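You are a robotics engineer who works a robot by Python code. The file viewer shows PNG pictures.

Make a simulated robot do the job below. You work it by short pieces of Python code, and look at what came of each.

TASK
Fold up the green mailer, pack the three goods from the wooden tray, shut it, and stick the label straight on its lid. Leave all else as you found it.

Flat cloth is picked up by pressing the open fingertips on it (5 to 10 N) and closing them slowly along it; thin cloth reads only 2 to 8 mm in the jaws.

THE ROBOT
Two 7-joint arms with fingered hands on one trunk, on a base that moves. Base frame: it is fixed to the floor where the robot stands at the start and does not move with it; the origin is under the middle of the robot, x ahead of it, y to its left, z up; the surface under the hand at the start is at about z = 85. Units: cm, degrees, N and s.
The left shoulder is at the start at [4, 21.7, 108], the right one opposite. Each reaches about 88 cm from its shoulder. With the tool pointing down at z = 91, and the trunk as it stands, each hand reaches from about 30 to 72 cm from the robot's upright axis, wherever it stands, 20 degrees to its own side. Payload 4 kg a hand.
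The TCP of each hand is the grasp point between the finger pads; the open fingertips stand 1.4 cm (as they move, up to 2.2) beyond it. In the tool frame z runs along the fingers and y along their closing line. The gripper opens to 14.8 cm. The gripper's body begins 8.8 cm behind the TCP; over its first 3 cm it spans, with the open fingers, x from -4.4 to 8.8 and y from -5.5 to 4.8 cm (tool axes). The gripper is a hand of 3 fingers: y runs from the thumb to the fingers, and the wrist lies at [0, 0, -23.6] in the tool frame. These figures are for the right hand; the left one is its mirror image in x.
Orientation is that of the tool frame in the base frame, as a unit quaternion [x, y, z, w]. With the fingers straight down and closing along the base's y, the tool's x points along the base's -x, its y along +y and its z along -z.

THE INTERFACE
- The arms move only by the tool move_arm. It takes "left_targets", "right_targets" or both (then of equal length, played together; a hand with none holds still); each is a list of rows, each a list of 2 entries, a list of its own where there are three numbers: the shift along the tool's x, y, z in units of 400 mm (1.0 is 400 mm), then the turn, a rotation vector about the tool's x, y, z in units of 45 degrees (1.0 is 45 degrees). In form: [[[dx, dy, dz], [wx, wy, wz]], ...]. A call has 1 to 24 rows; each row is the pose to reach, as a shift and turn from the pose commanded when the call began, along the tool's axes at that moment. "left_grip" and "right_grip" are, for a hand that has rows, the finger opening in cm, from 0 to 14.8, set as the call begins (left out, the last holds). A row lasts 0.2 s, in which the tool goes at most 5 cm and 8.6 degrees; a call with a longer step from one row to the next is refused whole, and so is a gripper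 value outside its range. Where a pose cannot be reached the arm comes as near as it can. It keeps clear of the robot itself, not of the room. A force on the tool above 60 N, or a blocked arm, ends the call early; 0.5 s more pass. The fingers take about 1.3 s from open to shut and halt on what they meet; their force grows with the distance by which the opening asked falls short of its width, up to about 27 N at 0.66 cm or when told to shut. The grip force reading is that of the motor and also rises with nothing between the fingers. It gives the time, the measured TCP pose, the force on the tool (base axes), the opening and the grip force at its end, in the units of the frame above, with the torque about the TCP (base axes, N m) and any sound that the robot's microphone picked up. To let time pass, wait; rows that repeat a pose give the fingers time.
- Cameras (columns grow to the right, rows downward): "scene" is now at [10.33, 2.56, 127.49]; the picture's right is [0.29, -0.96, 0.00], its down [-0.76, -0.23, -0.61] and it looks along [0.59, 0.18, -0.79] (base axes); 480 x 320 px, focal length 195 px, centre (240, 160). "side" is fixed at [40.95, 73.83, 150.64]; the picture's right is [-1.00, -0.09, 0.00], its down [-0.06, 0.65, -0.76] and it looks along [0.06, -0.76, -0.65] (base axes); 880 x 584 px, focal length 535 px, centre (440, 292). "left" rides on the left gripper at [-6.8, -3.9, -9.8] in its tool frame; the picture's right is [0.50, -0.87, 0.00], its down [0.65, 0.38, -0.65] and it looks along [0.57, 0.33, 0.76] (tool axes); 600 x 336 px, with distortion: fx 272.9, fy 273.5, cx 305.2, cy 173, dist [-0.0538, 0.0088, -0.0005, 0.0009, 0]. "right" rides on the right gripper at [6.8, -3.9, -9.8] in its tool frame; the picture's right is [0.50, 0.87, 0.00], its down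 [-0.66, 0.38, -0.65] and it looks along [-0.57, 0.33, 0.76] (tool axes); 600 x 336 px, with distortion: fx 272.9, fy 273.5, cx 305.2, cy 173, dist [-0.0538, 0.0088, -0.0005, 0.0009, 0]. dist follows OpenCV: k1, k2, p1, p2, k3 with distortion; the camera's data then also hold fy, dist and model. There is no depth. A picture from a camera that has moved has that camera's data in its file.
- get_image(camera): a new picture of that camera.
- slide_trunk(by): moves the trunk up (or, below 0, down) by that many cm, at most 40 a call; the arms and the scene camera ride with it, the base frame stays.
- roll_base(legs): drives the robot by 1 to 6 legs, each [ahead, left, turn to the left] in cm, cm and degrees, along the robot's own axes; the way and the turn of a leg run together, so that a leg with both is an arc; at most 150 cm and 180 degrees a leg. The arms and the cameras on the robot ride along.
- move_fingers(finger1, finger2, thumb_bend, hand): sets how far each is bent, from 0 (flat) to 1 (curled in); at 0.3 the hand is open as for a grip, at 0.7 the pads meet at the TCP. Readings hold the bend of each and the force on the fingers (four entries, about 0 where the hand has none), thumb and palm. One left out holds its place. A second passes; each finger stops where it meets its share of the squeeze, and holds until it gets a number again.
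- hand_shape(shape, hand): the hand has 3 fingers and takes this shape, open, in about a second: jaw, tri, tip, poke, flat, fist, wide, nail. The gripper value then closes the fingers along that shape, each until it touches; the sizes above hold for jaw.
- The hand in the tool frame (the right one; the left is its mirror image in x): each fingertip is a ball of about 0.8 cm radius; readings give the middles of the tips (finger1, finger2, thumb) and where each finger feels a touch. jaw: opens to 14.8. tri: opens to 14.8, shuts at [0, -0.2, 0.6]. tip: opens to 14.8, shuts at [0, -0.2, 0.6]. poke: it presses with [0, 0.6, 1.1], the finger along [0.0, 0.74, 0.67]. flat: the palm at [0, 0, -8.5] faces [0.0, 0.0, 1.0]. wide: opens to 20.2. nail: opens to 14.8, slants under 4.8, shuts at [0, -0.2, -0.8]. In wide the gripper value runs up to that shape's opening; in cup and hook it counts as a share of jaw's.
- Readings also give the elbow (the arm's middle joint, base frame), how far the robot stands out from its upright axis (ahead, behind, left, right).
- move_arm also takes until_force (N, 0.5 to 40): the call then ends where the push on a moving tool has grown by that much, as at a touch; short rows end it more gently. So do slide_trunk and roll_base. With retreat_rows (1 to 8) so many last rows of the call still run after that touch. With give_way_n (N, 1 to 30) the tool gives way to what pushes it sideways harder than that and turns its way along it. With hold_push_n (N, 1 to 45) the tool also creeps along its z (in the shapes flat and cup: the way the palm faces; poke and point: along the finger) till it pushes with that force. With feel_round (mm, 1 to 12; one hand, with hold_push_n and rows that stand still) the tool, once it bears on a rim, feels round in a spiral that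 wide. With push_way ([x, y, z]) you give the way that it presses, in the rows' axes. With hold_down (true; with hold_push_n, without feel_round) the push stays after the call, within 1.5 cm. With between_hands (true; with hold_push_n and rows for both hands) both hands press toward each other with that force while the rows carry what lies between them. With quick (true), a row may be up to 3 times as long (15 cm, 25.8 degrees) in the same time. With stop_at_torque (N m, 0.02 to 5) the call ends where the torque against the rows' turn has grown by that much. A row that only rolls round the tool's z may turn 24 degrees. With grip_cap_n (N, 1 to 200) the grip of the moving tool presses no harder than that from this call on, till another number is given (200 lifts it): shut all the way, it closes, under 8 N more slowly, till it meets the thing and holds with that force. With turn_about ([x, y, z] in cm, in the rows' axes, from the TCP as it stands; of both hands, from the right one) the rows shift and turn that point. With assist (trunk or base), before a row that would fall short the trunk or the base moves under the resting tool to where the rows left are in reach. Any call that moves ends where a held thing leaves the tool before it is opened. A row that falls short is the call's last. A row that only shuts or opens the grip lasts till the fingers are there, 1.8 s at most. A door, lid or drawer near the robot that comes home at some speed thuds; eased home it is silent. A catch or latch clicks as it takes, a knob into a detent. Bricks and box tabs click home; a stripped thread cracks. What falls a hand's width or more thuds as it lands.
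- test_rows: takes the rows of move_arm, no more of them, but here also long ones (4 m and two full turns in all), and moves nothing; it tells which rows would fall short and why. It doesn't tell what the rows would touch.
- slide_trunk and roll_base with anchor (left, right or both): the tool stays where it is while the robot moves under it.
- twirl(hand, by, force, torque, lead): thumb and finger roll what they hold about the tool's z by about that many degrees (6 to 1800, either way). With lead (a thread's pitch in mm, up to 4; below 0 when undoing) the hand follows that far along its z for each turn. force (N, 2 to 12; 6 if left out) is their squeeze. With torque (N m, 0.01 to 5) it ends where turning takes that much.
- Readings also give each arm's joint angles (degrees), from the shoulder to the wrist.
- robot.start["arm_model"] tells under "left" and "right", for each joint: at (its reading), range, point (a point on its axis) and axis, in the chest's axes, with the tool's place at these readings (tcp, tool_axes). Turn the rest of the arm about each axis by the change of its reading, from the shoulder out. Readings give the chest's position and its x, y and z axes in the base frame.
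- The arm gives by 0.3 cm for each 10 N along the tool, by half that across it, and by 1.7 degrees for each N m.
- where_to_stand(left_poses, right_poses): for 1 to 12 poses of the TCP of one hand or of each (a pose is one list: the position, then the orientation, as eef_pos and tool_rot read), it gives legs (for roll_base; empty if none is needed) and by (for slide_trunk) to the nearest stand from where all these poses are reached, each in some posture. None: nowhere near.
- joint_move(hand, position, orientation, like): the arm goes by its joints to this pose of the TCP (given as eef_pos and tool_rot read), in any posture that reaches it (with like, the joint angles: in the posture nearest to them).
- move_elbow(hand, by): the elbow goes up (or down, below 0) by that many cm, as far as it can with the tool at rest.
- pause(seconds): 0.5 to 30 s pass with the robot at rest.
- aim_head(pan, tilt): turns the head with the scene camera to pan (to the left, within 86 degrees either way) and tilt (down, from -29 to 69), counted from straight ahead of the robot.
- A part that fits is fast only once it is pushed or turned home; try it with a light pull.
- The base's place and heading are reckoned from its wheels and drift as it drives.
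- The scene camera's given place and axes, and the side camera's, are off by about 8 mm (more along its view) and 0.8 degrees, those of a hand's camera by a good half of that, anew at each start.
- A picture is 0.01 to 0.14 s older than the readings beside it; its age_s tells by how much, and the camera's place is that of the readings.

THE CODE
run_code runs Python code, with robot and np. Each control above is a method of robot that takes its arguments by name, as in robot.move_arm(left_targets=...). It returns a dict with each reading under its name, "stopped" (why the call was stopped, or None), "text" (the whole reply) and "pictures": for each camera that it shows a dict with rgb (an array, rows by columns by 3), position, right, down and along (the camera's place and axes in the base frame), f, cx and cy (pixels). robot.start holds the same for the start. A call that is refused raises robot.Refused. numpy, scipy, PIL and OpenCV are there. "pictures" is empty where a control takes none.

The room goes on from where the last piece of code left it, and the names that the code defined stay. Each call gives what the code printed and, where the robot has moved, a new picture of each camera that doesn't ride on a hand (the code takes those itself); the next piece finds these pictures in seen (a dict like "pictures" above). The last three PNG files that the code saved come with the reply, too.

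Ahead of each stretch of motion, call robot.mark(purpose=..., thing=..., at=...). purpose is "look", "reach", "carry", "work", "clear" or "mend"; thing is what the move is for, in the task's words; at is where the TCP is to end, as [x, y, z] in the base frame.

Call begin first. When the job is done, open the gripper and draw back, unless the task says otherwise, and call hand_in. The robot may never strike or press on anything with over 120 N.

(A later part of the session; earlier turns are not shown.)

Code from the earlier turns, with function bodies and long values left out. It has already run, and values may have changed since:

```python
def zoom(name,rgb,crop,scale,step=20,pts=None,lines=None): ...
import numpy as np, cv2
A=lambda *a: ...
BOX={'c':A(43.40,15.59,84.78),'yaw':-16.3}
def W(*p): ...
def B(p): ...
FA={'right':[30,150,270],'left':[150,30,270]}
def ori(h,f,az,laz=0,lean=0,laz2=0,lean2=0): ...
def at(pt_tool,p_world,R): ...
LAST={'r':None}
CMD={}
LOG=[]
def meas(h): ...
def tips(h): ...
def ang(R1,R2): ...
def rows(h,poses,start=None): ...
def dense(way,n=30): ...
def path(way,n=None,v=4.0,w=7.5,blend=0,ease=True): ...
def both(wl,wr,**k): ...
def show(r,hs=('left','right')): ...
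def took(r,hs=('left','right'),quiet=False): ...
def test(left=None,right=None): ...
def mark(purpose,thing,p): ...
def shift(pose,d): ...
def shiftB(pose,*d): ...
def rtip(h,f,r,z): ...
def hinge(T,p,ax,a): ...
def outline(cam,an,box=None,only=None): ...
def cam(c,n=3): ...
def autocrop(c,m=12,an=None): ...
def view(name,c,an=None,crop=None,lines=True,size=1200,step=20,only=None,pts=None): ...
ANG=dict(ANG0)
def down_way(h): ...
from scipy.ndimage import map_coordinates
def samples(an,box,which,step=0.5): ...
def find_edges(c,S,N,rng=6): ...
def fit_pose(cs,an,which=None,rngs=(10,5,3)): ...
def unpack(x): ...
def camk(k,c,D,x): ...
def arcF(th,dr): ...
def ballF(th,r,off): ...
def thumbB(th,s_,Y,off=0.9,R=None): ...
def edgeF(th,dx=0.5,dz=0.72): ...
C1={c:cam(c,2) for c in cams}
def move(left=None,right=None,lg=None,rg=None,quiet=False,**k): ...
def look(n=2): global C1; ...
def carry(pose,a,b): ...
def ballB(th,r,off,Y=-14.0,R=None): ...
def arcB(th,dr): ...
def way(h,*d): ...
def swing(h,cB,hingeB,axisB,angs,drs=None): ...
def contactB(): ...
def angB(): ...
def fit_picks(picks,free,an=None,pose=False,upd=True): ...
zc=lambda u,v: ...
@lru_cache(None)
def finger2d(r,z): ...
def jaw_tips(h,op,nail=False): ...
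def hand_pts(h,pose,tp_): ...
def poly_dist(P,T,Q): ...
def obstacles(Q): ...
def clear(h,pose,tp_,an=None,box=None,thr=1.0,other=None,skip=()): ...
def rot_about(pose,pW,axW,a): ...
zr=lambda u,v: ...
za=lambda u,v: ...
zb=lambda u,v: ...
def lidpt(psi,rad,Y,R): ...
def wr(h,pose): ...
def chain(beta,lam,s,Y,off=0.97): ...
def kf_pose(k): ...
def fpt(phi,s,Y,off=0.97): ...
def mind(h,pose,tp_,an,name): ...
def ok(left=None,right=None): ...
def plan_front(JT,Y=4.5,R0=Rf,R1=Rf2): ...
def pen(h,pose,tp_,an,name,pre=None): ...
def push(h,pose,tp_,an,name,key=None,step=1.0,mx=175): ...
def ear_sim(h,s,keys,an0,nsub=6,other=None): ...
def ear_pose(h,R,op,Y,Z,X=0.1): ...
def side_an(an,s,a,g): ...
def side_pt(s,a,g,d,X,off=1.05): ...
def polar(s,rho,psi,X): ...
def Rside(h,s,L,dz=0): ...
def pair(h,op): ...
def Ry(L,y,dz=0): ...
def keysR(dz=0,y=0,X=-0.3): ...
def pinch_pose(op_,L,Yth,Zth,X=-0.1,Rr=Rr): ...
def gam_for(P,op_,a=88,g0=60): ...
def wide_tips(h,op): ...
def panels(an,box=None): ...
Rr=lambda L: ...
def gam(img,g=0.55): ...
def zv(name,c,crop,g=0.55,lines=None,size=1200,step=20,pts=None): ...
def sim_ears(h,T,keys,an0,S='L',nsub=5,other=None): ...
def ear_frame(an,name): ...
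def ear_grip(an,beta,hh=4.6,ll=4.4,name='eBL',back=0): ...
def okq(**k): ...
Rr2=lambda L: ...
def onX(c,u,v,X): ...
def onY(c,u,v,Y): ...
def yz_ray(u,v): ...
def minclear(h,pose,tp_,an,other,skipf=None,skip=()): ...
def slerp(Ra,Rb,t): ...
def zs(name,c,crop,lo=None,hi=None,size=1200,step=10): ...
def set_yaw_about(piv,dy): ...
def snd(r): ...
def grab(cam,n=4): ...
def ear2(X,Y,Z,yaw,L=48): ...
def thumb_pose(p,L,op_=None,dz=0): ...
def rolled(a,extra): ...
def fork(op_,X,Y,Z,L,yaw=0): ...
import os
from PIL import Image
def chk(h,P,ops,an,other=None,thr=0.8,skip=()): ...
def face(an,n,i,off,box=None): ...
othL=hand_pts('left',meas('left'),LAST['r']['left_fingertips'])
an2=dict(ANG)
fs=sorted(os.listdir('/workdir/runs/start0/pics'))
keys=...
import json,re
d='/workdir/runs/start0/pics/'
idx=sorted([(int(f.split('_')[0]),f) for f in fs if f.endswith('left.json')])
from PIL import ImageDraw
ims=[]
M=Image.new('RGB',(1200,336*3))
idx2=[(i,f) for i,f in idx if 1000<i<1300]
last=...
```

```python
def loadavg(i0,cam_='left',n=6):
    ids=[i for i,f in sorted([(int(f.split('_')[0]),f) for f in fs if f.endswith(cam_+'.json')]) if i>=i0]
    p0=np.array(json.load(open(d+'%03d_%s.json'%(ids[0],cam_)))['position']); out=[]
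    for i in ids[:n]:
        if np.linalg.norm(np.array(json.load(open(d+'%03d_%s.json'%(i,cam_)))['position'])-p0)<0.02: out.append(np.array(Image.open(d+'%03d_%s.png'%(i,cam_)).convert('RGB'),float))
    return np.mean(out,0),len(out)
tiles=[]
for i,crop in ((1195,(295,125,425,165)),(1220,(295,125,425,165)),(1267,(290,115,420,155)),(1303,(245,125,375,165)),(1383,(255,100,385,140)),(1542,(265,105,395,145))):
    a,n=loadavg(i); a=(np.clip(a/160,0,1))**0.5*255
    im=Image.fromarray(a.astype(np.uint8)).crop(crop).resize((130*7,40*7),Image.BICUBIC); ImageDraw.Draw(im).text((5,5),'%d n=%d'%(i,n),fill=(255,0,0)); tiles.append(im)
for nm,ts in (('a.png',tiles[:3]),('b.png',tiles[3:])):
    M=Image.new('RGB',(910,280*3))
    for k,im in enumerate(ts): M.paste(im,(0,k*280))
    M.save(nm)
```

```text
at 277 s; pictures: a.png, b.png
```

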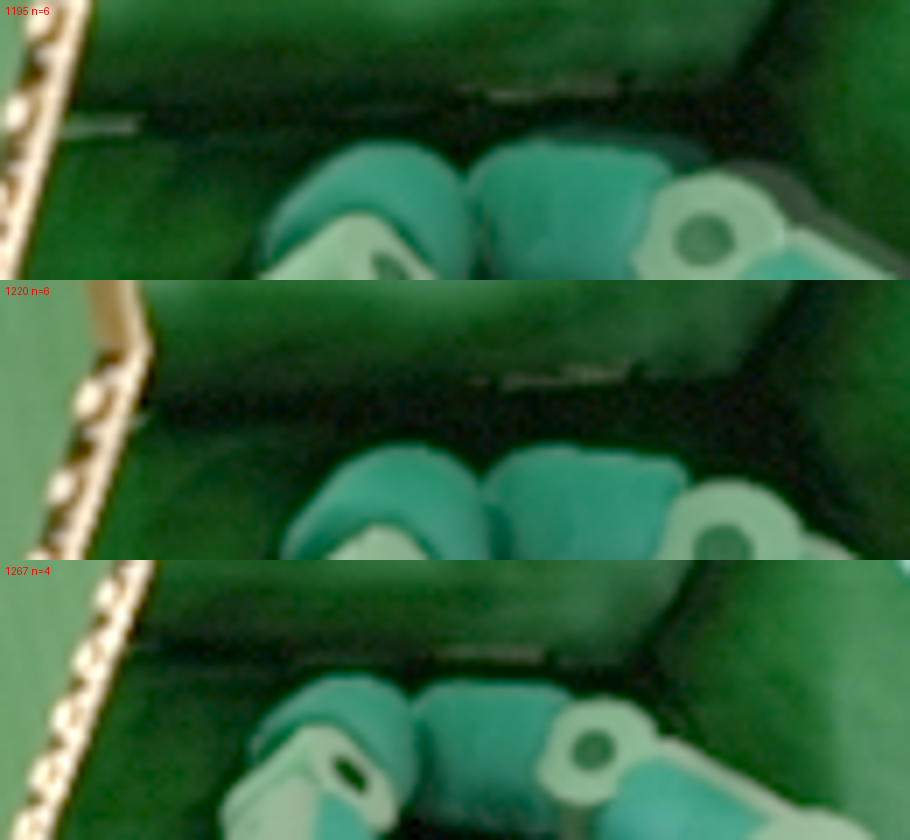

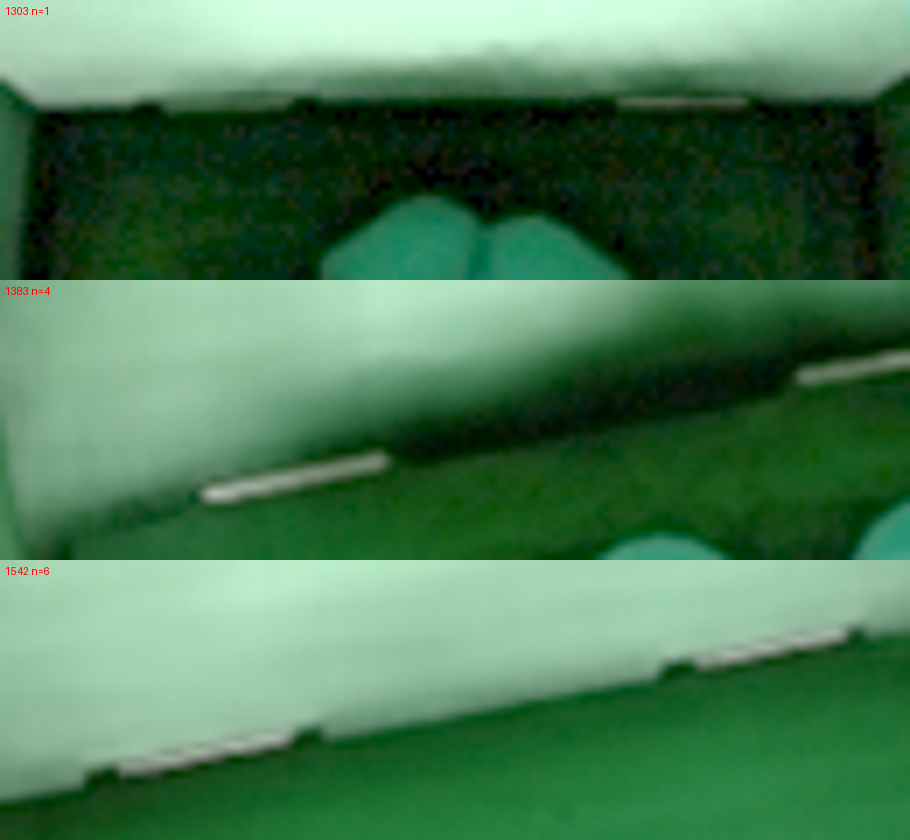

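```python
mR=meas('right')
print('now',clear('right',mR,LAST['r']['right_fingertips'],an2,thr=0.5,other=othL))
for op_,Y in ((16.4,-10.2),(16.2,-10.2),(16.2,-10.4),(16.0,-10.4)):
    for L in (72,80):
        P=fork(op_,0.05,Y,5.4,L); print(op_,Y,L,B(P[0]),B(P[0]+np.array(wide_tips('right',op_))@P[1].T).round(2).tolist(),clear('right',P,wide_tips('right',op_),an2,thr=0.5,other=othL))
```

```text
now f2_dist/oR -0.6 f2_dist/Bk -0.5 f2_dist/eBR -0.4 f2_tip/Bk -0.1 f2_tip/eBR 0.1 f2_tip/oR 0.2 f2_dist/iR 0.3 f2_mid/oR 0.4
16.4 -10.2 72 [ 0.05 -9.03  9.75] [[-7.74, -10.2, 5.4], [0.05, -6.03, 18.24], [7.84, -10.2, 5.4]] f0_dist/oR -0.2 f2_dist/oR -0.2 f0_dist/F -0.1 f0_dist/eFR -0.1 f2_dist/Bk -0.0 f2_dist/eBR 0.0 f0_tip/F 0.0 f0_tip/eFR 0.1 f0_tip/oR 0.1 f2_tip/Bk 0.1 f2_tip/oR 0.2 f2_tip/eBR 0.2
16.4 -10.2 80 [ 0.05 -9.64  9.87] [[-7.74, -10.2, 5.4], [0.05, -7.86, 18.69], [7.84, -10.2, 5.4]] f0_dist/oR -0.2 f2_dist/oR -0.1 f0_dist/F -0.1 f0_dist/eFR -0.1 f2_dist/Bk -0.0 f2_dist/eBR 0.0 f0_tip/F 0.0 f0_tip/eFR 0.1 f0_tip/oR 0.1 f2_tip/Bk 0.1 f2_tip/oR 0.2 f2_tip/eBR 0.2
16.2 -10.2 72 [ 0.05 -9.1   9.72] [[-7.66, -10.2, 5.4], [0.05, -6.07, 18.1], [7.76, -10.2, 5.4]] f0_dist/oR -0.3 f2_dist/oR -0.2 f0_dist/F -0.2 f0_dist/eFR -0.2 f2_dist/Bk -0.1 f2_dist/eBR -0.1 f0_tip/F -0.1 f0_tip/eFR -0.0 f0_tip/oR 0.0 f2_tip/Bk 0.0 f2_tip/eBR 0.1 f2_tip/oR 0.1
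16.2 -10.2 80 [ 0.05 -9.71  9.83] [[-7.66, -10.2, 5.4], [0.05, -7.88, 18.55], [7.76, -10.2, 5.4]] f0_dist/oR -0.3 f2_dist/oR -0.2 f0_dist/F -0.2 f0_dist/eFR -0.2 f2_dist/Bk -0.1 f2_dist/eBR -0.1 f0_tip/F -0.1 f0_tip/eFR -0.0 f0_tip/oR 0.0 f2_tip/Bk 0.0 f2_tip/eBR 0.1 f2_tip/oR 0.1
16.2 -10.4 72 [ 0.05 -9.3   9.72] [[-7.66, -10.4, 5.4], [0.05, -6.27, 18.1], [7.76, -10.4, 5.4]] f0_dist/oR -0.3 f2_dist/oR -0.2 f0_dist/F -0.2 f0_dist/eFR -0.1 f0_tip/oR -0.1 f2_dist/Bk -0.1 f0_tip/F -0.1 f0_tip/eFR -0.1 f2_dist/eBR -0.0 f2_tip/oR -0.0 f2_tip/Bk 0.0 f2_tip/eBR 0.0
16.2 -10.4 80 [ 0.05 -9.91  9.83] [[-7.66, -10.4, 5.4], [0.05, -8.08, 18.55], [7.76, -10.4, 5.4]] f0_dist/oR -0.3 f2_dist/oR -0.2 f0_dist/F -0.2 f0_dist/eFR -0.1 f0_tip/oR -0.1 f0_tip/F -0.1 f2_dist/Bk -0.1 f0_tip/eFR -0.1 f2_dist/eBR -0.0 f2_tip/oR -0.0 f2_tip/Bk 0.0 f2_tip/eBR 0.0
16.0 -10.4 72 [ 0.05 -9.37  9.69] [[-7.57, -10.4, 5.4], [0.05, -6.32, 17.95], [7.67, -10.4, 5.4]] f0_dist/oR -0.4 f2_dist/oR -0.3 f0_dist/F -0.2 f0_dist/eFR -0.2 f0_tip/oR -0.2 f0_tip/F -0.2 f0_tip/eFR -0.1 f2_dist/Bk -0.1 f2_dist/eBR -0.1 f2_tip/oR -0.1 f2_tip/Bk -0.1 f2_tip/eBR -0.0
16.0 -10.4 80 [ 0.05 -9.98  9.79] [[-7.57, -10.4, 5.4], [0.05, -8.11, 18.4], [7.67, -10.4, 5.4]] f0_dist/oR -0.4 f2_dist/oR -0.3 f0_dist/F -0.2 f0_dist/eFR -0.2 f0_tip/oR -0.2 f0_tip/F -0.2 f0_tip/eFR -0.1 f2_dist/Bk -0.1 f2_dist/eBR -0.1 f2_tip/oR -0.1 f2_tip/Bk -0.1 f2_tip/eBR -0.0
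at 277 s; pictures: none, as the robot has not moved
```

```python
PG=fork(16.0,0.05,-10.0,5.3,72)
mark('work','green mailer front and back walls',PG[0])
r=move(right=path([CMD['right'],PG],n=4,ease=False)+[PG]*3,rg=15.9,grip_cap_n=6); print(snd(r)); show(r,('left',))
look(5)
zs('a.png',C1['left'],(250,95,420,160),0,200)
zv('b.png',C1['left'],(0,0,600,336),0.6,None)
zv('c.png',C1['right'],(0,0,600,336),0.6,None)
```

```text
t 279.3 stopped: None
  right tcpB [ 0.05 -8.9   9.59] F_B [ 0.48 -0.3  -0.2 ] open 15.21 gf 0.0 ff [0.2, 0.1, 0.1, 0.0, 0.9, 0.0] q [54.9, 52.4, -48.3, 112.9, -81.3, 53.3, 68.4]
     tipsB [[-7.57, -9.97, 5.36], [0.03, -5.81, 17.46], [7.87, -10.08, 5.25]]
  + left_mean force : [0.83, 0.26, 21.6]
  + left_touch : [None, [4.88, 3.07, 1.28], None]
  + right_mean force : [-3.19, -0.25, -0.72]
  + right_touch : [None, None, [0.32, -8.21, -0.05]]
  + right joints allow a turn about the tool's z of : [190.0, -240.0]
   right err [-0.    0.07 -0.  ] 0.2 elbow [15.14, -40.11, 93.68]
['t: 279.3']
None
t 279.3 stopped: None
  left tcpB [-4.9  -4.63  7.05] F_B [ 0.6  -0.38 22.6 ] open 9.97 gf 0.0 ff [0.0, 21.8, 0.0, 0.0, 0.0, 0.0] q [92.0, 20.5, -77.1, 115.8, -129.1, 99.7, 84.7]
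     tipsB [[-9.46, -2.52, 4.21], [-4.72, -10.23, 8.18], [0.01, -1.63, 7.15]]
  + left_mean force : [0.83, 0.26, 21.6]
  + left_touch : [None, [4.88, 3.07, 1.28], None]
  + right_mean force : [-3.19, -0.25, -0.72]
  + right_touch : [None, None, [0.32, -8.21, -0.05]]
  + right joints allow a turn about the tool's z of : [190.0, -240.0]
at 279 s; pictures: scene, side, a.png, b.png, c.png
```

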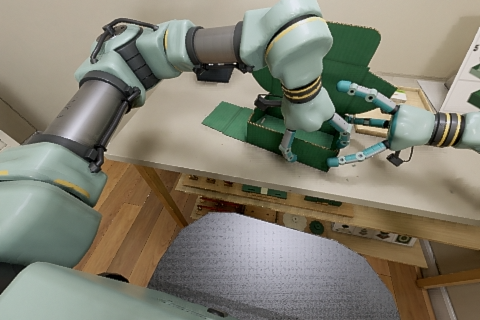

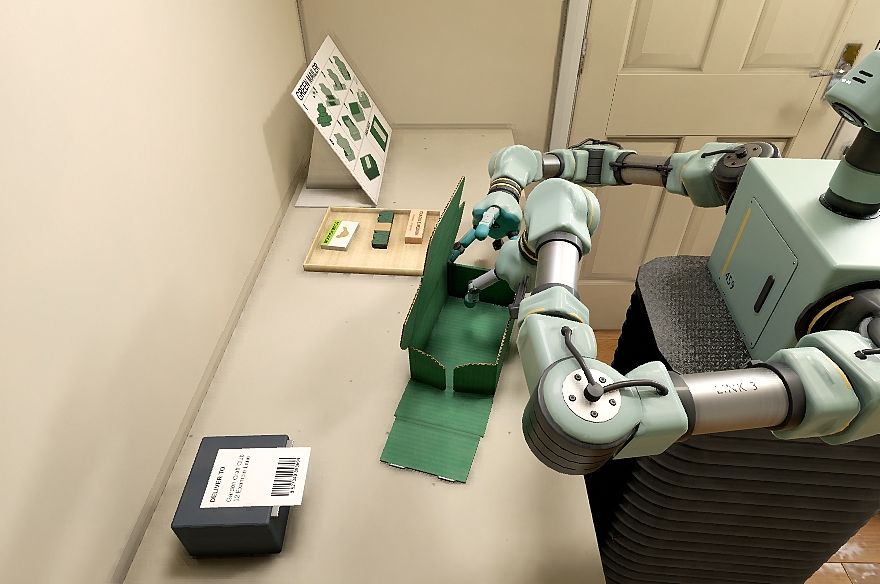

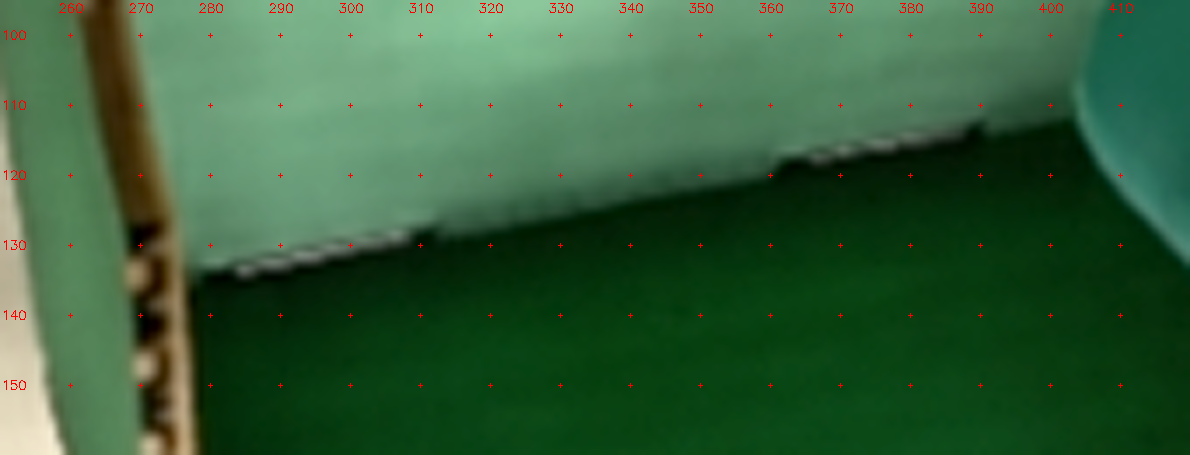

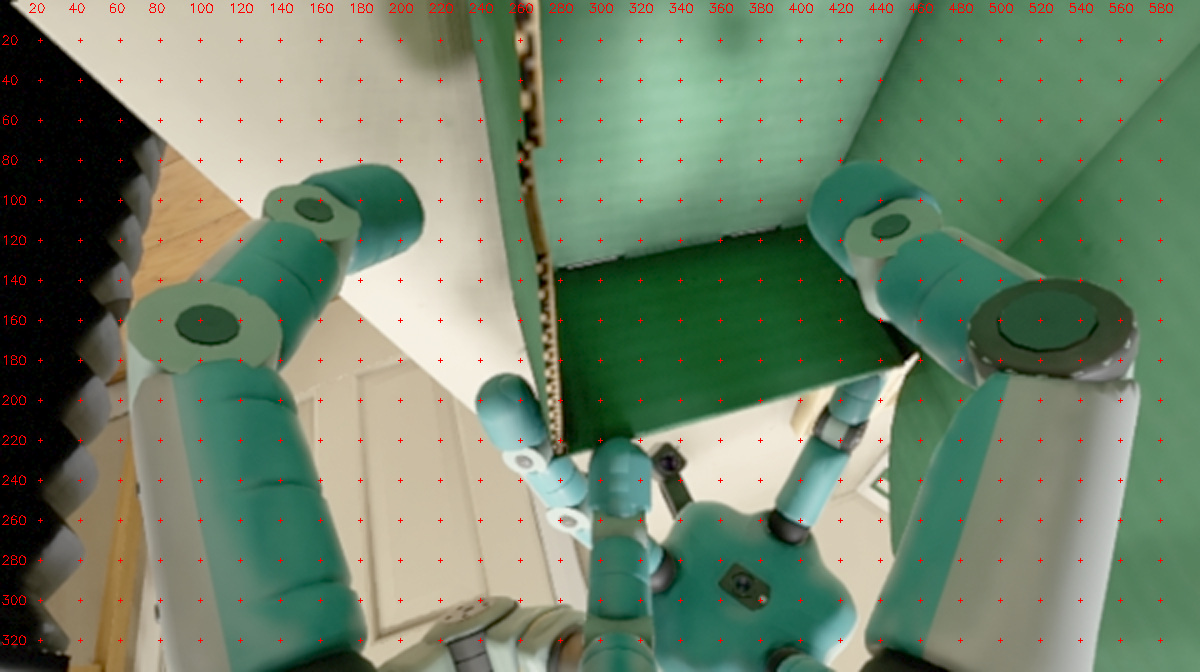

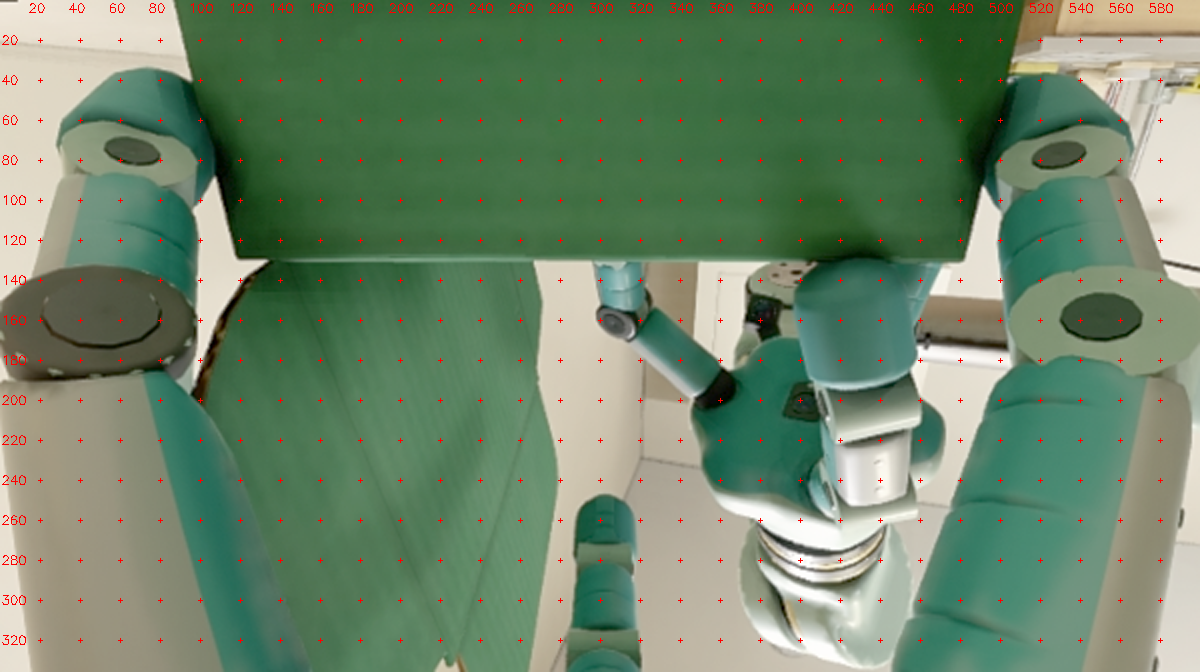

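```python
fs=sorted(os.listdir(d))
look(8)
a_old,n=loadavg(1542); a_new=C1['left']['rgb'].astype(float)
tiles=[]
for a,crop in ((a_old,(270,120,330,145)),(a_new,(272,119,332,144)),(a_old,(300,195,360,230)),(a_new,(302,194,362,229))):
    a=(np.clip(a/200,0,1))**0.55*255
    im=Image.fromarray(a.astype(np.uint8)).crop(crop); im=im.resize((im.width*10,im.height*10),Image.BICUBIC); tiles.append(im)
M=Image.new('RGB',(1200,600)); M.paste(tiles[0],(0,0)); M.paste(tiles[1],(600,0)); M.paste(tiles[2],(0,250)); M.paste(tiles[3],(600,250)); M.save('a.png')
def prof(a,u0,u1,v_at,slope,ch,rg=6):
    ts=np.arange(-rg,rg+.01,0.5); us=np.arange(u0,u1,1.0)
    return np.array([map_coordinates(a[...,ch],[v_at+slope*(us-u0)+t-0.5,us-0.5],order=1).mean() for t in ts])
np.set_printoptions(linewidth=220)
for nm,a,du,dv in (('old',a_old,0,0),('new',a_new,2,-1)):
    print(nm,'white R',prof(a,286+du,302+du,134.2+dv,-0.2,0).round(0))
    print(nm,'between G',prof(a,316+du,350+du,128.2+dv,-0.19,1).round(0))
    print(nm,'notch G',prof(a,307.5+du,310+du,129.9+dv,-0.2,1).round(0))
    print(nm,'top G',prof(a,335+du,365+du,213+dv,-0.26,1).round(0))
    print(nm,'top R',prof(a,335+du,365+du,213+dv,-0.26,0).round(0))
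```

```text
old white R [59. 59. 58. 57. 57. 58. 58. 58. 56. 53. 52. 55. 53. 40. 24. 11.  3.  1.  1.  1.  1.  1.  1.  1.  1.]
old between G [96. 94. 92. 90. 87. 84. 80. 76. 72. 68. 64. 60. 55. 50. 43. 34. 25. 19. 17. 17. 18. 18. 19. 20. 20.]
old notch G [97. 96. 96. 94. 93. 93. 91. 88. 81. 68. 53. 36. 22. 15. 10. 10. 11. 13. 14. 15. 16. 16. 17. 18. 19.]
old top G [ 51.  51.  50.  50.  50.  49.  49.  49.  49.  50.  52.  56.  64.  76.  91. 109. 130. 153. 176. 192. 200. 201. 198. 194. 191.]
old top R [ 12.  12.  12.  12.  12.  12.  12.  12.  12.  12.  13.  17.  24.  36.  52.  74. 101. 131. 162. 187. 201. 207. 207. 205. 202.]
new white R [64. 63. 62. 62. 63. 63. 63. 62. 57. 54. 59. 59. 45. 28. 13.  3.  1.  1.  1.  1.  1.  1.  1.  1.  1.]
new between G [84. 82. 80. 77. 74. 70. 66. 62. 58. 55. 52. 48. 43. 36. 28. 20. 16. 14. 14. 15. 16. 16. 17. 17. 18.]
new notch G [96. 95. 93. 92. 92. 93. 91. 86. 76. 59. 42. 26. 15. 11. 10. 10. 11. 12. 13. 13. 14. 15. 15. 16. 17.]
new top G [ 48.  48.  48.  47.  47.  47.  48.  48.  48.  50.  54.  63.  75.  90. 107. 125. 145. 167. 186. 198. 202. 202. 201. 200. 199.]
new top R [ 10.  10.  10.  10.  10.  10.  10.  10.  10.  11.  14.  22.  34.  49.  69.  92. 120. 149. 177. 197. 207. 211. 212. 212. 212.]
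at 279 s; pictures: a.png
```

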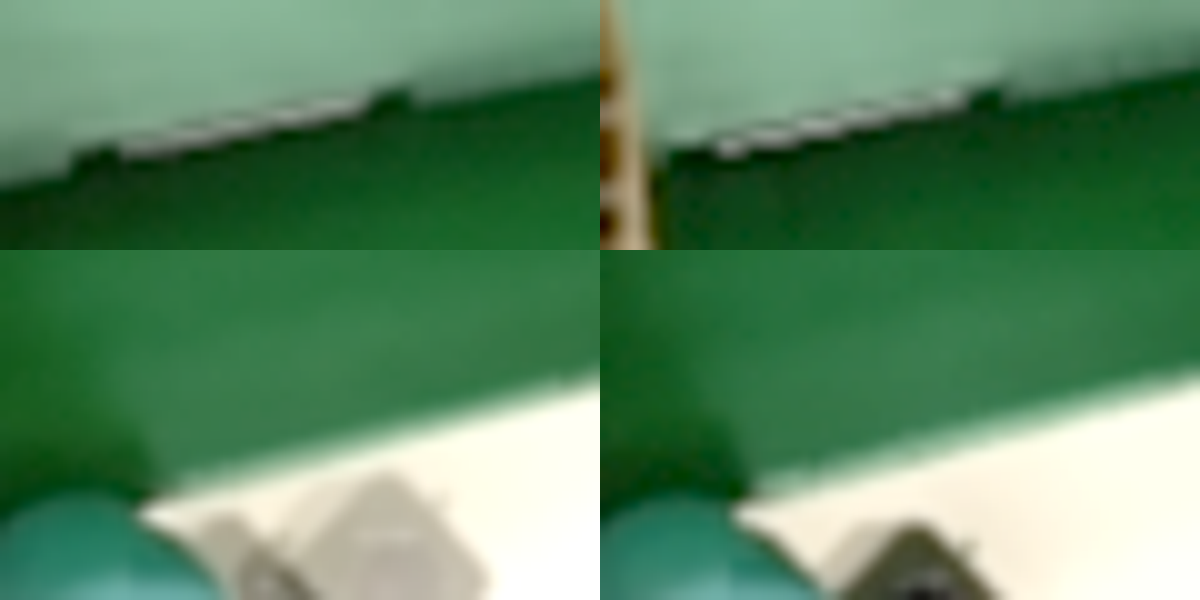

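```python
lin=lambda a:(np.clip(a,0,255)/255.)**2.2*1000
a83,n=loadavg(1383)
for nm,a,u0,u1,v,sl in (('1383',a83,287,307,129.8,-0.2),('new front',a_new,288,304,133.2,-0.2),('new back',a_new,369,385,116.8,-0.17)):
    for ch,cn in ((0,'R'),(1,'G'),(2,'B')):
        print(nm,cn,prof(a,u0,u1,v,sl,ch,5).round(0))
# the slot decal seen from above at the left end and the flat tabs
a03,n=loadavg(1303); zoom('a.png',a03,(160,30,270,70),10,10)
a13,n=loadavg(1295); Image.fromarray(a13.astype(np.uint8)).resize((1200,672)).save('b.png')
a23,n=loadavg(1323); Image.fromarray(a23.astype(np.uint8)).resize((1200,672)).save('c.png')
```

```text
1383 R [11.  9.  8.  7.  6.  6.  5.  7. 14. 25. 37. 43. 38. 27. 15.  6.  2.  1.  1.  2.  2.]
1383 G [35. 32. 29. 27. 24. 22. 20. 21. 27. 37. 48. 54. 49. 38. 26. 18. 15. 15. 17. 18. 19.]
1383 B [17. 14. 13. 11. 10.  8.  7.  8. 14. 24. 36. 41. 37. 25. 14.  5.  2.  2.  3.  3.  3.]
new front R [62. 62. 63. 63. 63. 62. 57. 54. 59. 59. 45. 28. 13.  3.  1.  1.  1.  1.  1.  1.  1.]
new front G [101. 100.  99.  98.  96.  91.  82.  75.  75.  71.  55.  36.  20.  11.   9.  11.  13.  14.  15.  15.  16.]
new front B [74. 73. 73. 73. 72. 69. 63. 58. 61. 60. 45. 28. 13.  3.  1.  1.  2.  2.  2.  2.  3.]
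new back R [47. 46. 46. 46. 46. 46. 46. 45. 44. 46. 43. 32. 19.  8.  2.  1.  1.  1.  1.  1.  1.]
new back G [82. 81. 80. 79. 78. 77. 74. 70. 66. 64. 57. 43. 28. 16. 10.  9. 10. 12. 13. 13. 14.]
new back B [57. 56. 55. 55. 55. 55. 54. 51. 49. 50. 45. 33. 20.  8.  2.  1.  1.  2.  2.  2.  2.]
Traceback (most recent call last):
  File "code214", line 7, in <module>
    a03,n=loadavg(1303); zoom('a.png',a03,(160,30,270,70),10,10)
                         ~~~~^^^^^^^^^^^^^^^^^^^^^^^^^^^^^^^^^^^
  File "code4", line 25, in zoom
    Image.fromarray(im).save(name)
    ~~~~~~~~~~~~~~~^^^^
TypeError: Cannot handle this data type: (1, 1, 3), <f8
at 279 s; pictures: none, as the robot has not moved
```

```python
D_={}
for l in LOG:
    for h_ in ('left','right'):
        if l[h_+'_shape'] in('nail',): continue
        for f in range(3):
            a_=np.radians(FA[h_][f]); t=np.array(l[h_+'_fingertips'][f]); b_=l[h_+'_bend'][f]
            D_.setdefault(round(b_,2),[]).append((t[0]*np.cos(a_)+t[1]*np.sin(a_),t[2],l[h_+'_shape']))
for k in sorted(D_):
    v=D_[k]
    if k>0.6 or round(k*100)%5==0: print(k,len(v),np.round(np.mean([x[:2] for x in v],0),2),np.round(np.std([x[:2] for x in v],0),2))
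print(LAST['r']['right_bend'])
print(robot.start['text'][:3000])
```

```text
0.0 5 [10.92 -1.41] [0.08 0.07]
0.05 6 [11.   -1.18] [0.03 0.03]
0.1 2 [10.51 -0.92] [0. 0.]
0.15 1 [ 9.71 -0.28] [0. 0.]
0.2 1 [ 9.3  -0.13] [0. 0.]
0.25 1 [8.77 0.3 ] [0. 0.]
0.3 13 [7.47 0.68] [1.99 0.22]
0.4 27 [6.32 0.63] [0.05 0.04]
0.45 4 [5.36 0.52] [0.13 0.05]
0.5 16 [4.46 0.65] [0.04 0.13]
0.55 23 [3.6  0.58] [0.02 0.06]
0.6 1 [2.47 0.61] [0. 0.]
0.61 6 [2.51 0.62] [0.1  0.05]
0.62 5 [2.19 0.57] [0.14 0.08]
0.63 7 [2.12 0.61] [0.11 0.07]
0.64 10 [1.72 0.44] [0.27 0.15]
0.65 16 [1.42 0.32] [0.19 0.1 ]
0.66 3 [2.2  0.76] [0.81 0.54]
0.67 12 [2.46 0.7 ] [0.77 0.74]
0.68 17 [1.07 0.49] [0.15 0.16]
0.69 17 [1.24 0.27] [0.22 0.32]
0.7 6 [1.02 0.41] [0.05 0.14]
0.71 29 [0.76 0.34] [0.12 0.2 ]
0.72 14 [0.62 0.23] [0.16 0.17]
0.73 4 [0.39 0.29] [0.12 0.05]
0.77 1 [-0.45 -0.45] [0. 0.]
0.78 64 [ 1.85 -3.18] [0.03 0.02]
0.87 2 [0.12 0.57] [0.01 0.03]
0.88 1 [0.03 0.63] [0. 0.]
0.89 3 [-0.06  0.52] [0.07 0.05]
0.9 17 [-0.02  0.58] [0.06 0.04]
0.91 4 [-0.19  0.53] [0.15 0.09]
0.92 3 [-0.05  0.56] [0.07 0.01]
0.93 1 [-0.37  0.52] [0. 0.]
[0.25, 0.28, 0.28]
t: 0.0
left_eef_pos: [37.18, 36.72, 102.93]
left_tool_rot: [0.0, 1.0, -0.001, 0.0]
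left_ft_force: [-0.6, 0.0, 0.0]
left_moment: [0.03, 0.01, 0.01]
left_opening: 14.81
left_gripper_force: 0.0
left_shape: jaw
left_bend: [0.3, 0.3, 0.3]
left_finger forces: [0.0, 0.0, 0.0, 0.0, 0.0, 0.0]
left_fingertips: [[-7.1, 4.09, 0.58], [7.07, 4.11, 0.58], [-0.02, -8.16, 0.58]]
left_joint angles: [113.0, 68.0, -81.2, 114.4, -129.4, 148.9, -99.4]
left_elbow: [19.0, 54.48, 114.85]
right_eef_pos: [45.3, 1.45, 107.54]
right_tool_rot: [0.002, 1.0, 0.0, -0.001]
right_ft_force: [-1.3, -0.4, 0.1]
right_moment: [-0.01, -0.01, 0.0]
right_opening: 14.79
right_gripper_force: 0.0
right_shape: jaw
right_bend: [0.3, 0.3, 0.3]
right_finger forces: [0.1, 0.0, 0.0, 0.0, 0.0, 0.0]
right_fingertips: [[7.14, 4.08, 0.63], [-7.08, 4.04, 0.64], [0.05, -8.22, 0.55]]
right_joint angles: [117.2, 9.4, -85.9, 83.7, -108.0, 125.3, 123.9]
right_elbow: [36.56, -24.38, 124.93]
trunk travel left (down, up): [-25.0, 25.6]
robot x, y, heading: [-0.16, -0.24, 0.0]
stands out: [53.5, 27.6, 61.7, 30.6]
chest position: [0.44, 0.35, 107.81]
chest axes: [[1.0, 0.0, -0.0041], [0.0, 1.0, -0.0018], [0.0041, 0.0018, 1.0]]
head pan, tilt: [16.7, 52.0]
at 279 s; pictures: none, as the robot has not moved
```

```python
mark('work','green mailer right inner wall top',PG[0]-A(0,0,1.5))
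r=took(robot.move_fingers(finger2=0.785,hand='right')); snd(r); print(r['right_bend'],r['right_fingertips'])
look(2)
zv('b.png',C1['left'],(0,0,600,336),0.6,None)
zv('c.png',C1['right'],(0,0,600,336),0.6,None)
```

```text
t 280.8 stopped: None
  left tcpB [-4.87 -4.6   7.06] F_B [ 2.41  1.15 21.6 ] open 9.97 gf 0.0 ff [0.0, 21.9, 0.0, 0.0, 0.0, 0.0] q [92.1, 20.5, -77.0, 115.9, -129.2, 99.8, 84.9]
     tipsB [[-9.44, -2.51, 4.22], [-4.68, -10.2, 8.19], [0.03, -1.59, 7.15]]
  right tcpB [ 0.08 -8.88  9.6 ] F_B [ 2.08 -0.15 -1.2 ] open 13.82 gf 1.2 ff [0.2, 0.0, 0.0, 0.0, 2.7, 0.0] q [54.9, 52.4, -48.2, 113.0, -81.3, 53.3, 68.2]
     tipsB [[-7.59, -10.08, 5.25], [0.03, -5.98, 15.71], [7.7, -9.8, 5.29]]
  + left_mean force : [1.68, 0.91, 22.06]
  + left_touch : [None, [4.91, 3.18, 1.25], None]
  + right_mean force : [1.98, -1.16, -0.85]
  + right_touch : [None, None, [0.31, -8.14, -0.1]]
['t: 280.8']
[0.24, 0.38, 0.26] [[7.72, 4.42, 0.23], [-5.8, 3.37, 0.88], [0.03, -8.79, 0.41]]
at 281 s; pictures: scene, side, b.png, c.png
```

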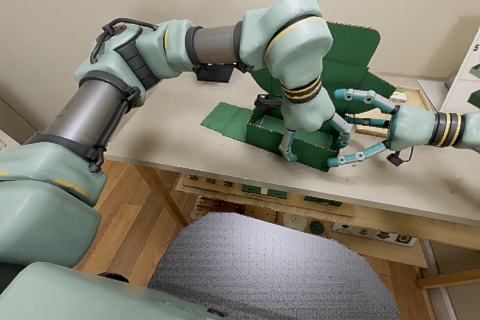

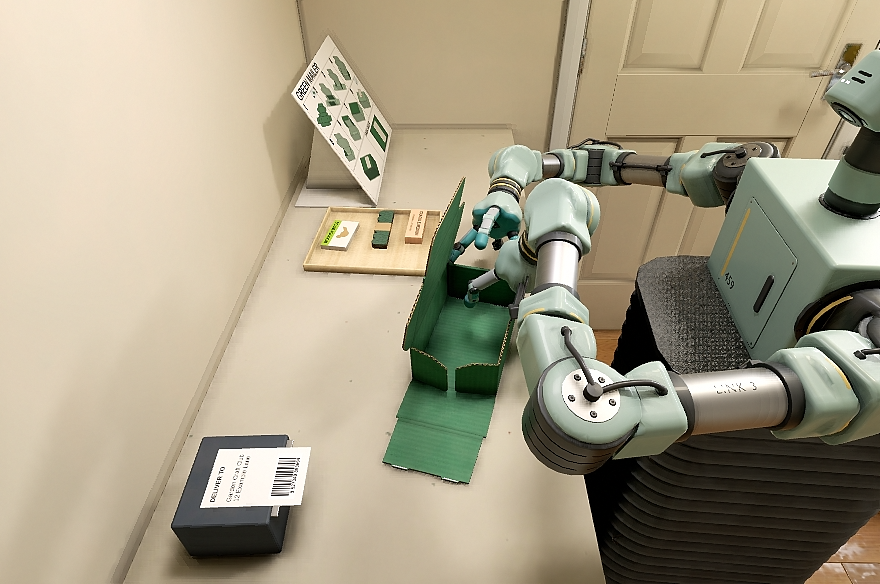

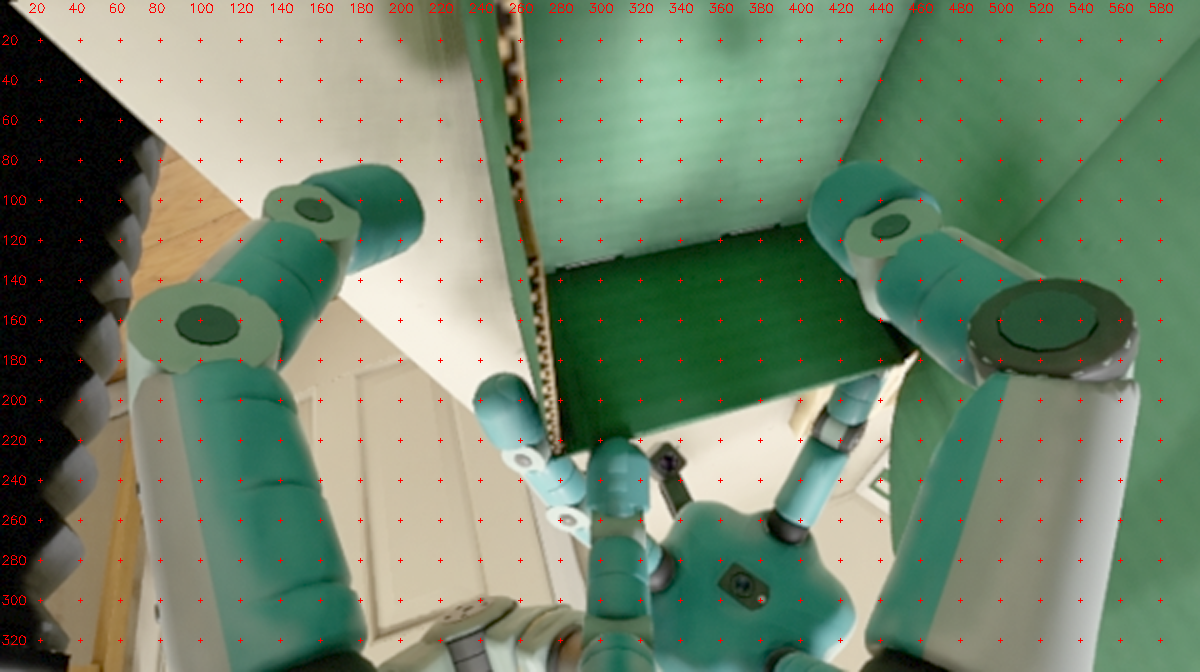

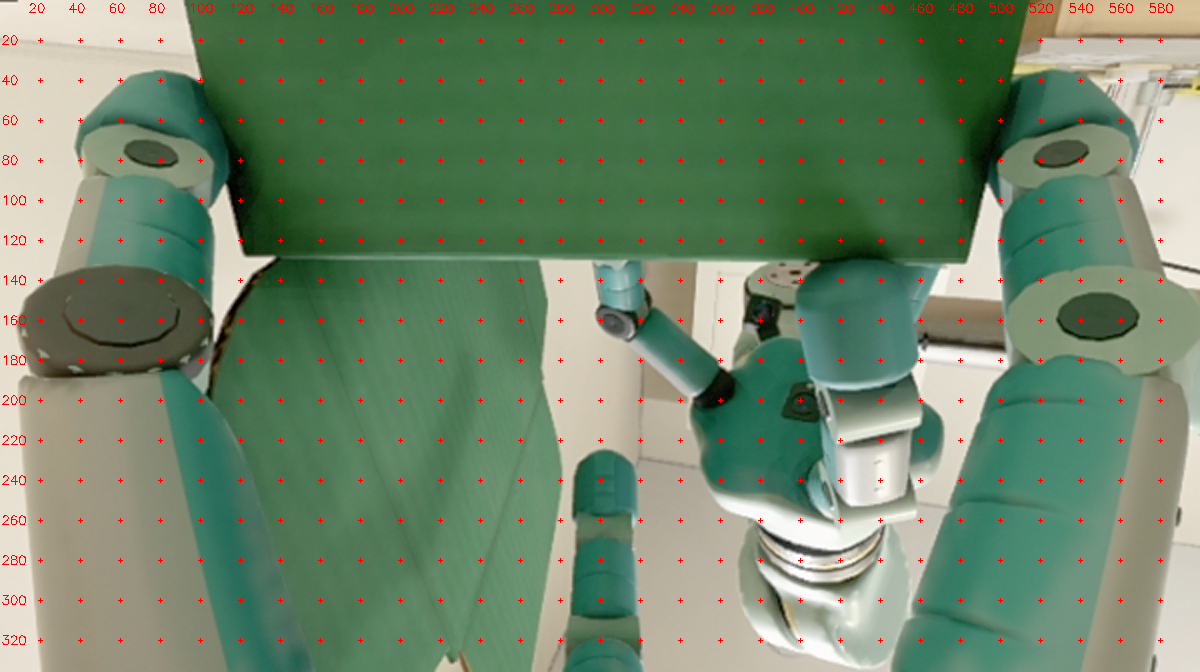

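```python
PG2=shiftB(CMD['right'],0.15,0,-0.4)
r=move(right=path([CMD['right'],PG2],n=3,ease=False),grip_cap_n=20); snd(r); print(r['right_bend'])
if r['right_bend'][1]<0.7:
    r=took(robot.move_fingers(finger2=0.785,hand='right')); snd(r); print(r['right_bend'],r['right_fingertips'])
look(2)
zv('b.png',C1['left'],(0,0,600,336),0.6,None)
zv('c.png',C1['right'],(0,0,600,336),0.6,None)
```

```text
t 282.0 stopped: None
  right tcpB [ 0.31 -8.98  9.19] F_B [ 0.79 -1.26  2.2 ] open 13.78 gf 2.3 ff [1.5, 0.0, 0.1, 0.0, 2.4, 0.1] q [54.7, 52.3, -48.3, 112.5, -81.2, 53.3, 67.5]
     tipsB [[-7.45, -10.16, 4.84], [0.32, -7.92, 10.75], [7.87, -9.89, 4.91]]
  + left_touch : [None, [4.93, 3.21, 1.24], None]
  + right_touch : [[7.07, 3.84, -0.71], None, [0.24, -7.86, -0.17]]
  + right joints allow a turn about the tool's z of : [110.0, -240.0]
   right err [ 0.11 -0.01 -0.  ] 0.3 elbow [14.91, -40.09, 93.7]
['t: 282.0']
[0.24, 0.65, 0.31]
t 283.0 stopped: None
  left tcpB [-4.91 -4.67  7.11] F_B [ 2.56  0.47 22.  ] open 9.95 gf 0.0 ff [0.1, 21.5, 0.1, 0.0, 0.0, 0.0] q [92.0, 20.5, -77.1, 115.8, -129.2, 99.8, 84.9]
     tipsB [[-9.48, -2.6, 4.26], [-4.75, -10.47, 8.24], [-0.02, -1.64, 7.21]]
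  right tcpB [ 0.32 -8.99  9.16] F_B [ 0.8  -0.85  2.1 ] open 13.82 gf 2.4 ff [1.5, 0.1, 0.0, 0.0, 2.3, 0.0] q [54.7, 52.3, -48.4, 112.5, -81.3, 53.3, 67.6]
     tipsB [[-7.44, -10.17, 4.81], [0.32, -9.6, 8.9], [7.88, -9.9, 4.88]]
  + left_mean force : [2.46, 0.73, 21.81]
  + left_touch : [None, [4.93, 3.25, 1.32], None]
  + right_mean force : [0.33, -1.51, 2.17]
  + right_touch : [[7.04, 3.8, -0.67], None, [0.12, -7.76, -0.24]]
['t: 283.0']
[0.24, 0.78, 0.32] [[7.76, 4.51, 0.22], [0.38, -0.21, -0.5], [0.03, -8.72, 0.46]]
at 283 s; pictures: scene, side, b.png, c.png
```

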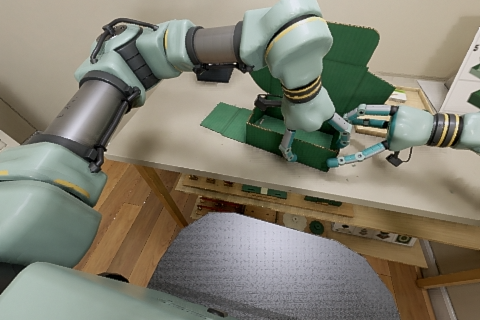

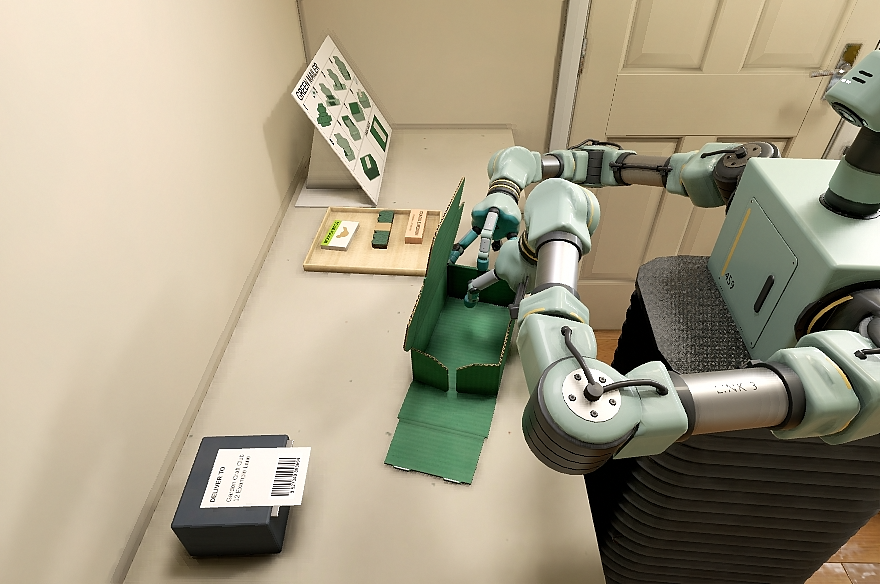

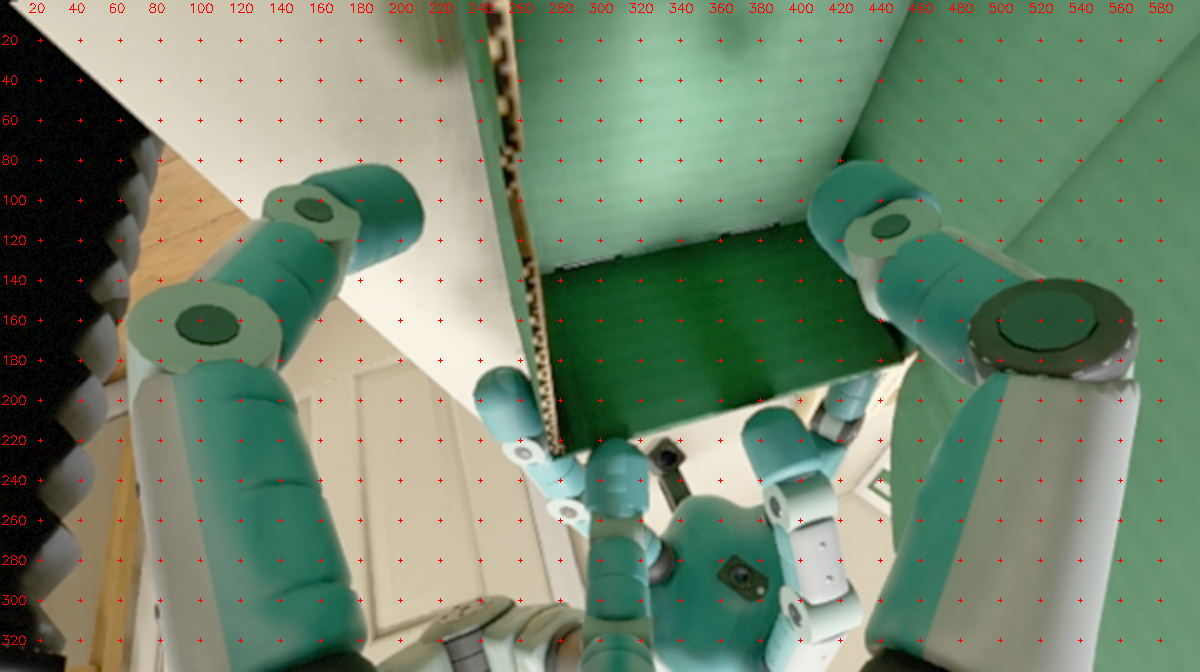

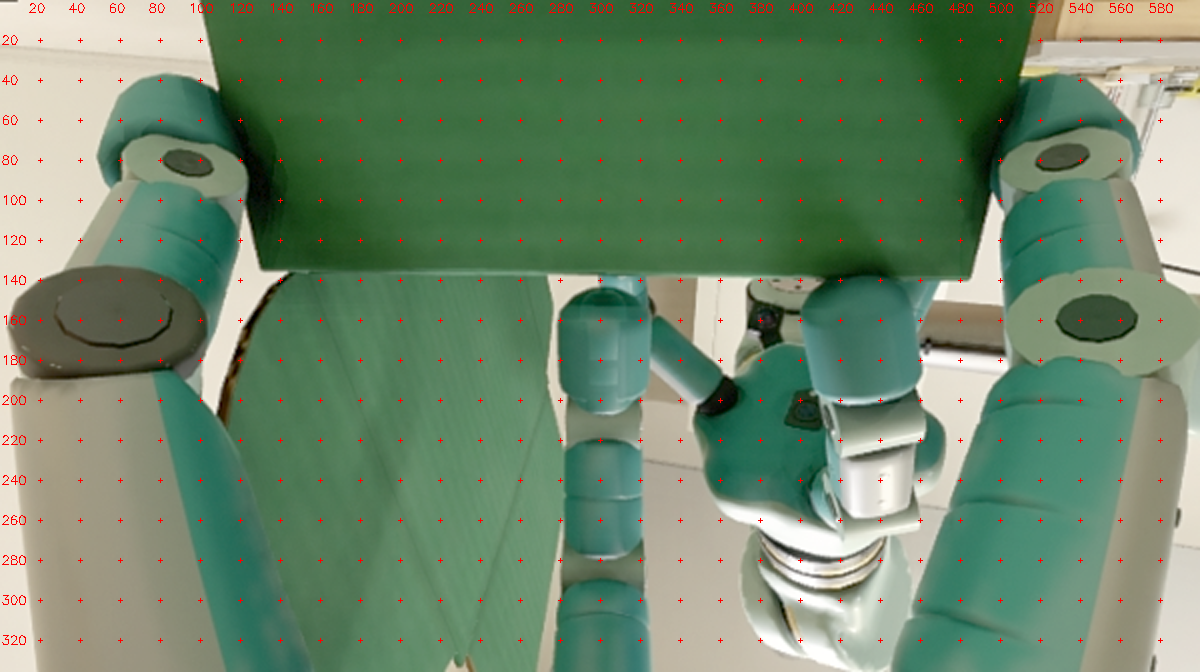

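```python
b=fit_pose([C1['side'],C1['scene']],ANG,which={'oL':[1,3],'iL':[1,2,3]},rngs=(10,5,3)); BOX.update(b)
cr=C1['right']
for Y in (-10.7,-10.9,-11.1):
    p,q=onY(cr,130.5,134,Y),onY(cr,485,138.5,Y); print(Y,p,q,np.linalg.norm(p-q))
print(B(tips('right')),B(tips('left')))
zs('a.png',cr,(110,110,170,160),0,255,step=5)
zs('b.png',cr,(450,110,510,160),0,255,step=5)
```

```text
fit [ 41.09   9.26 -10.6 ] n [61, 68] rms 0.71
-10.7 [  7.2  -10.7    7.41] [ -6.74 -10.7    7.42] 13.941310943931658
-10.9 [  7.05 -10.9    7.36] [ -6.61 -10.9    7.37] 13.668281844284921
-11.1 [  6.91 -11.1    7.3 ] [ -6.48 -11.1    7.31] 13.395252744638189
[[ -7.58 -10.21   4.81]
 [  0.2   -9.9    8.9 ]
 [  7.75 -10.46   4.88]] [[ -9.35  -2.58   4.26]
 [ -4.9  -10.61   8.24]
 [  0.14  -1.94   7.21]]
at 283 s; pictures: a.png, b.png
```

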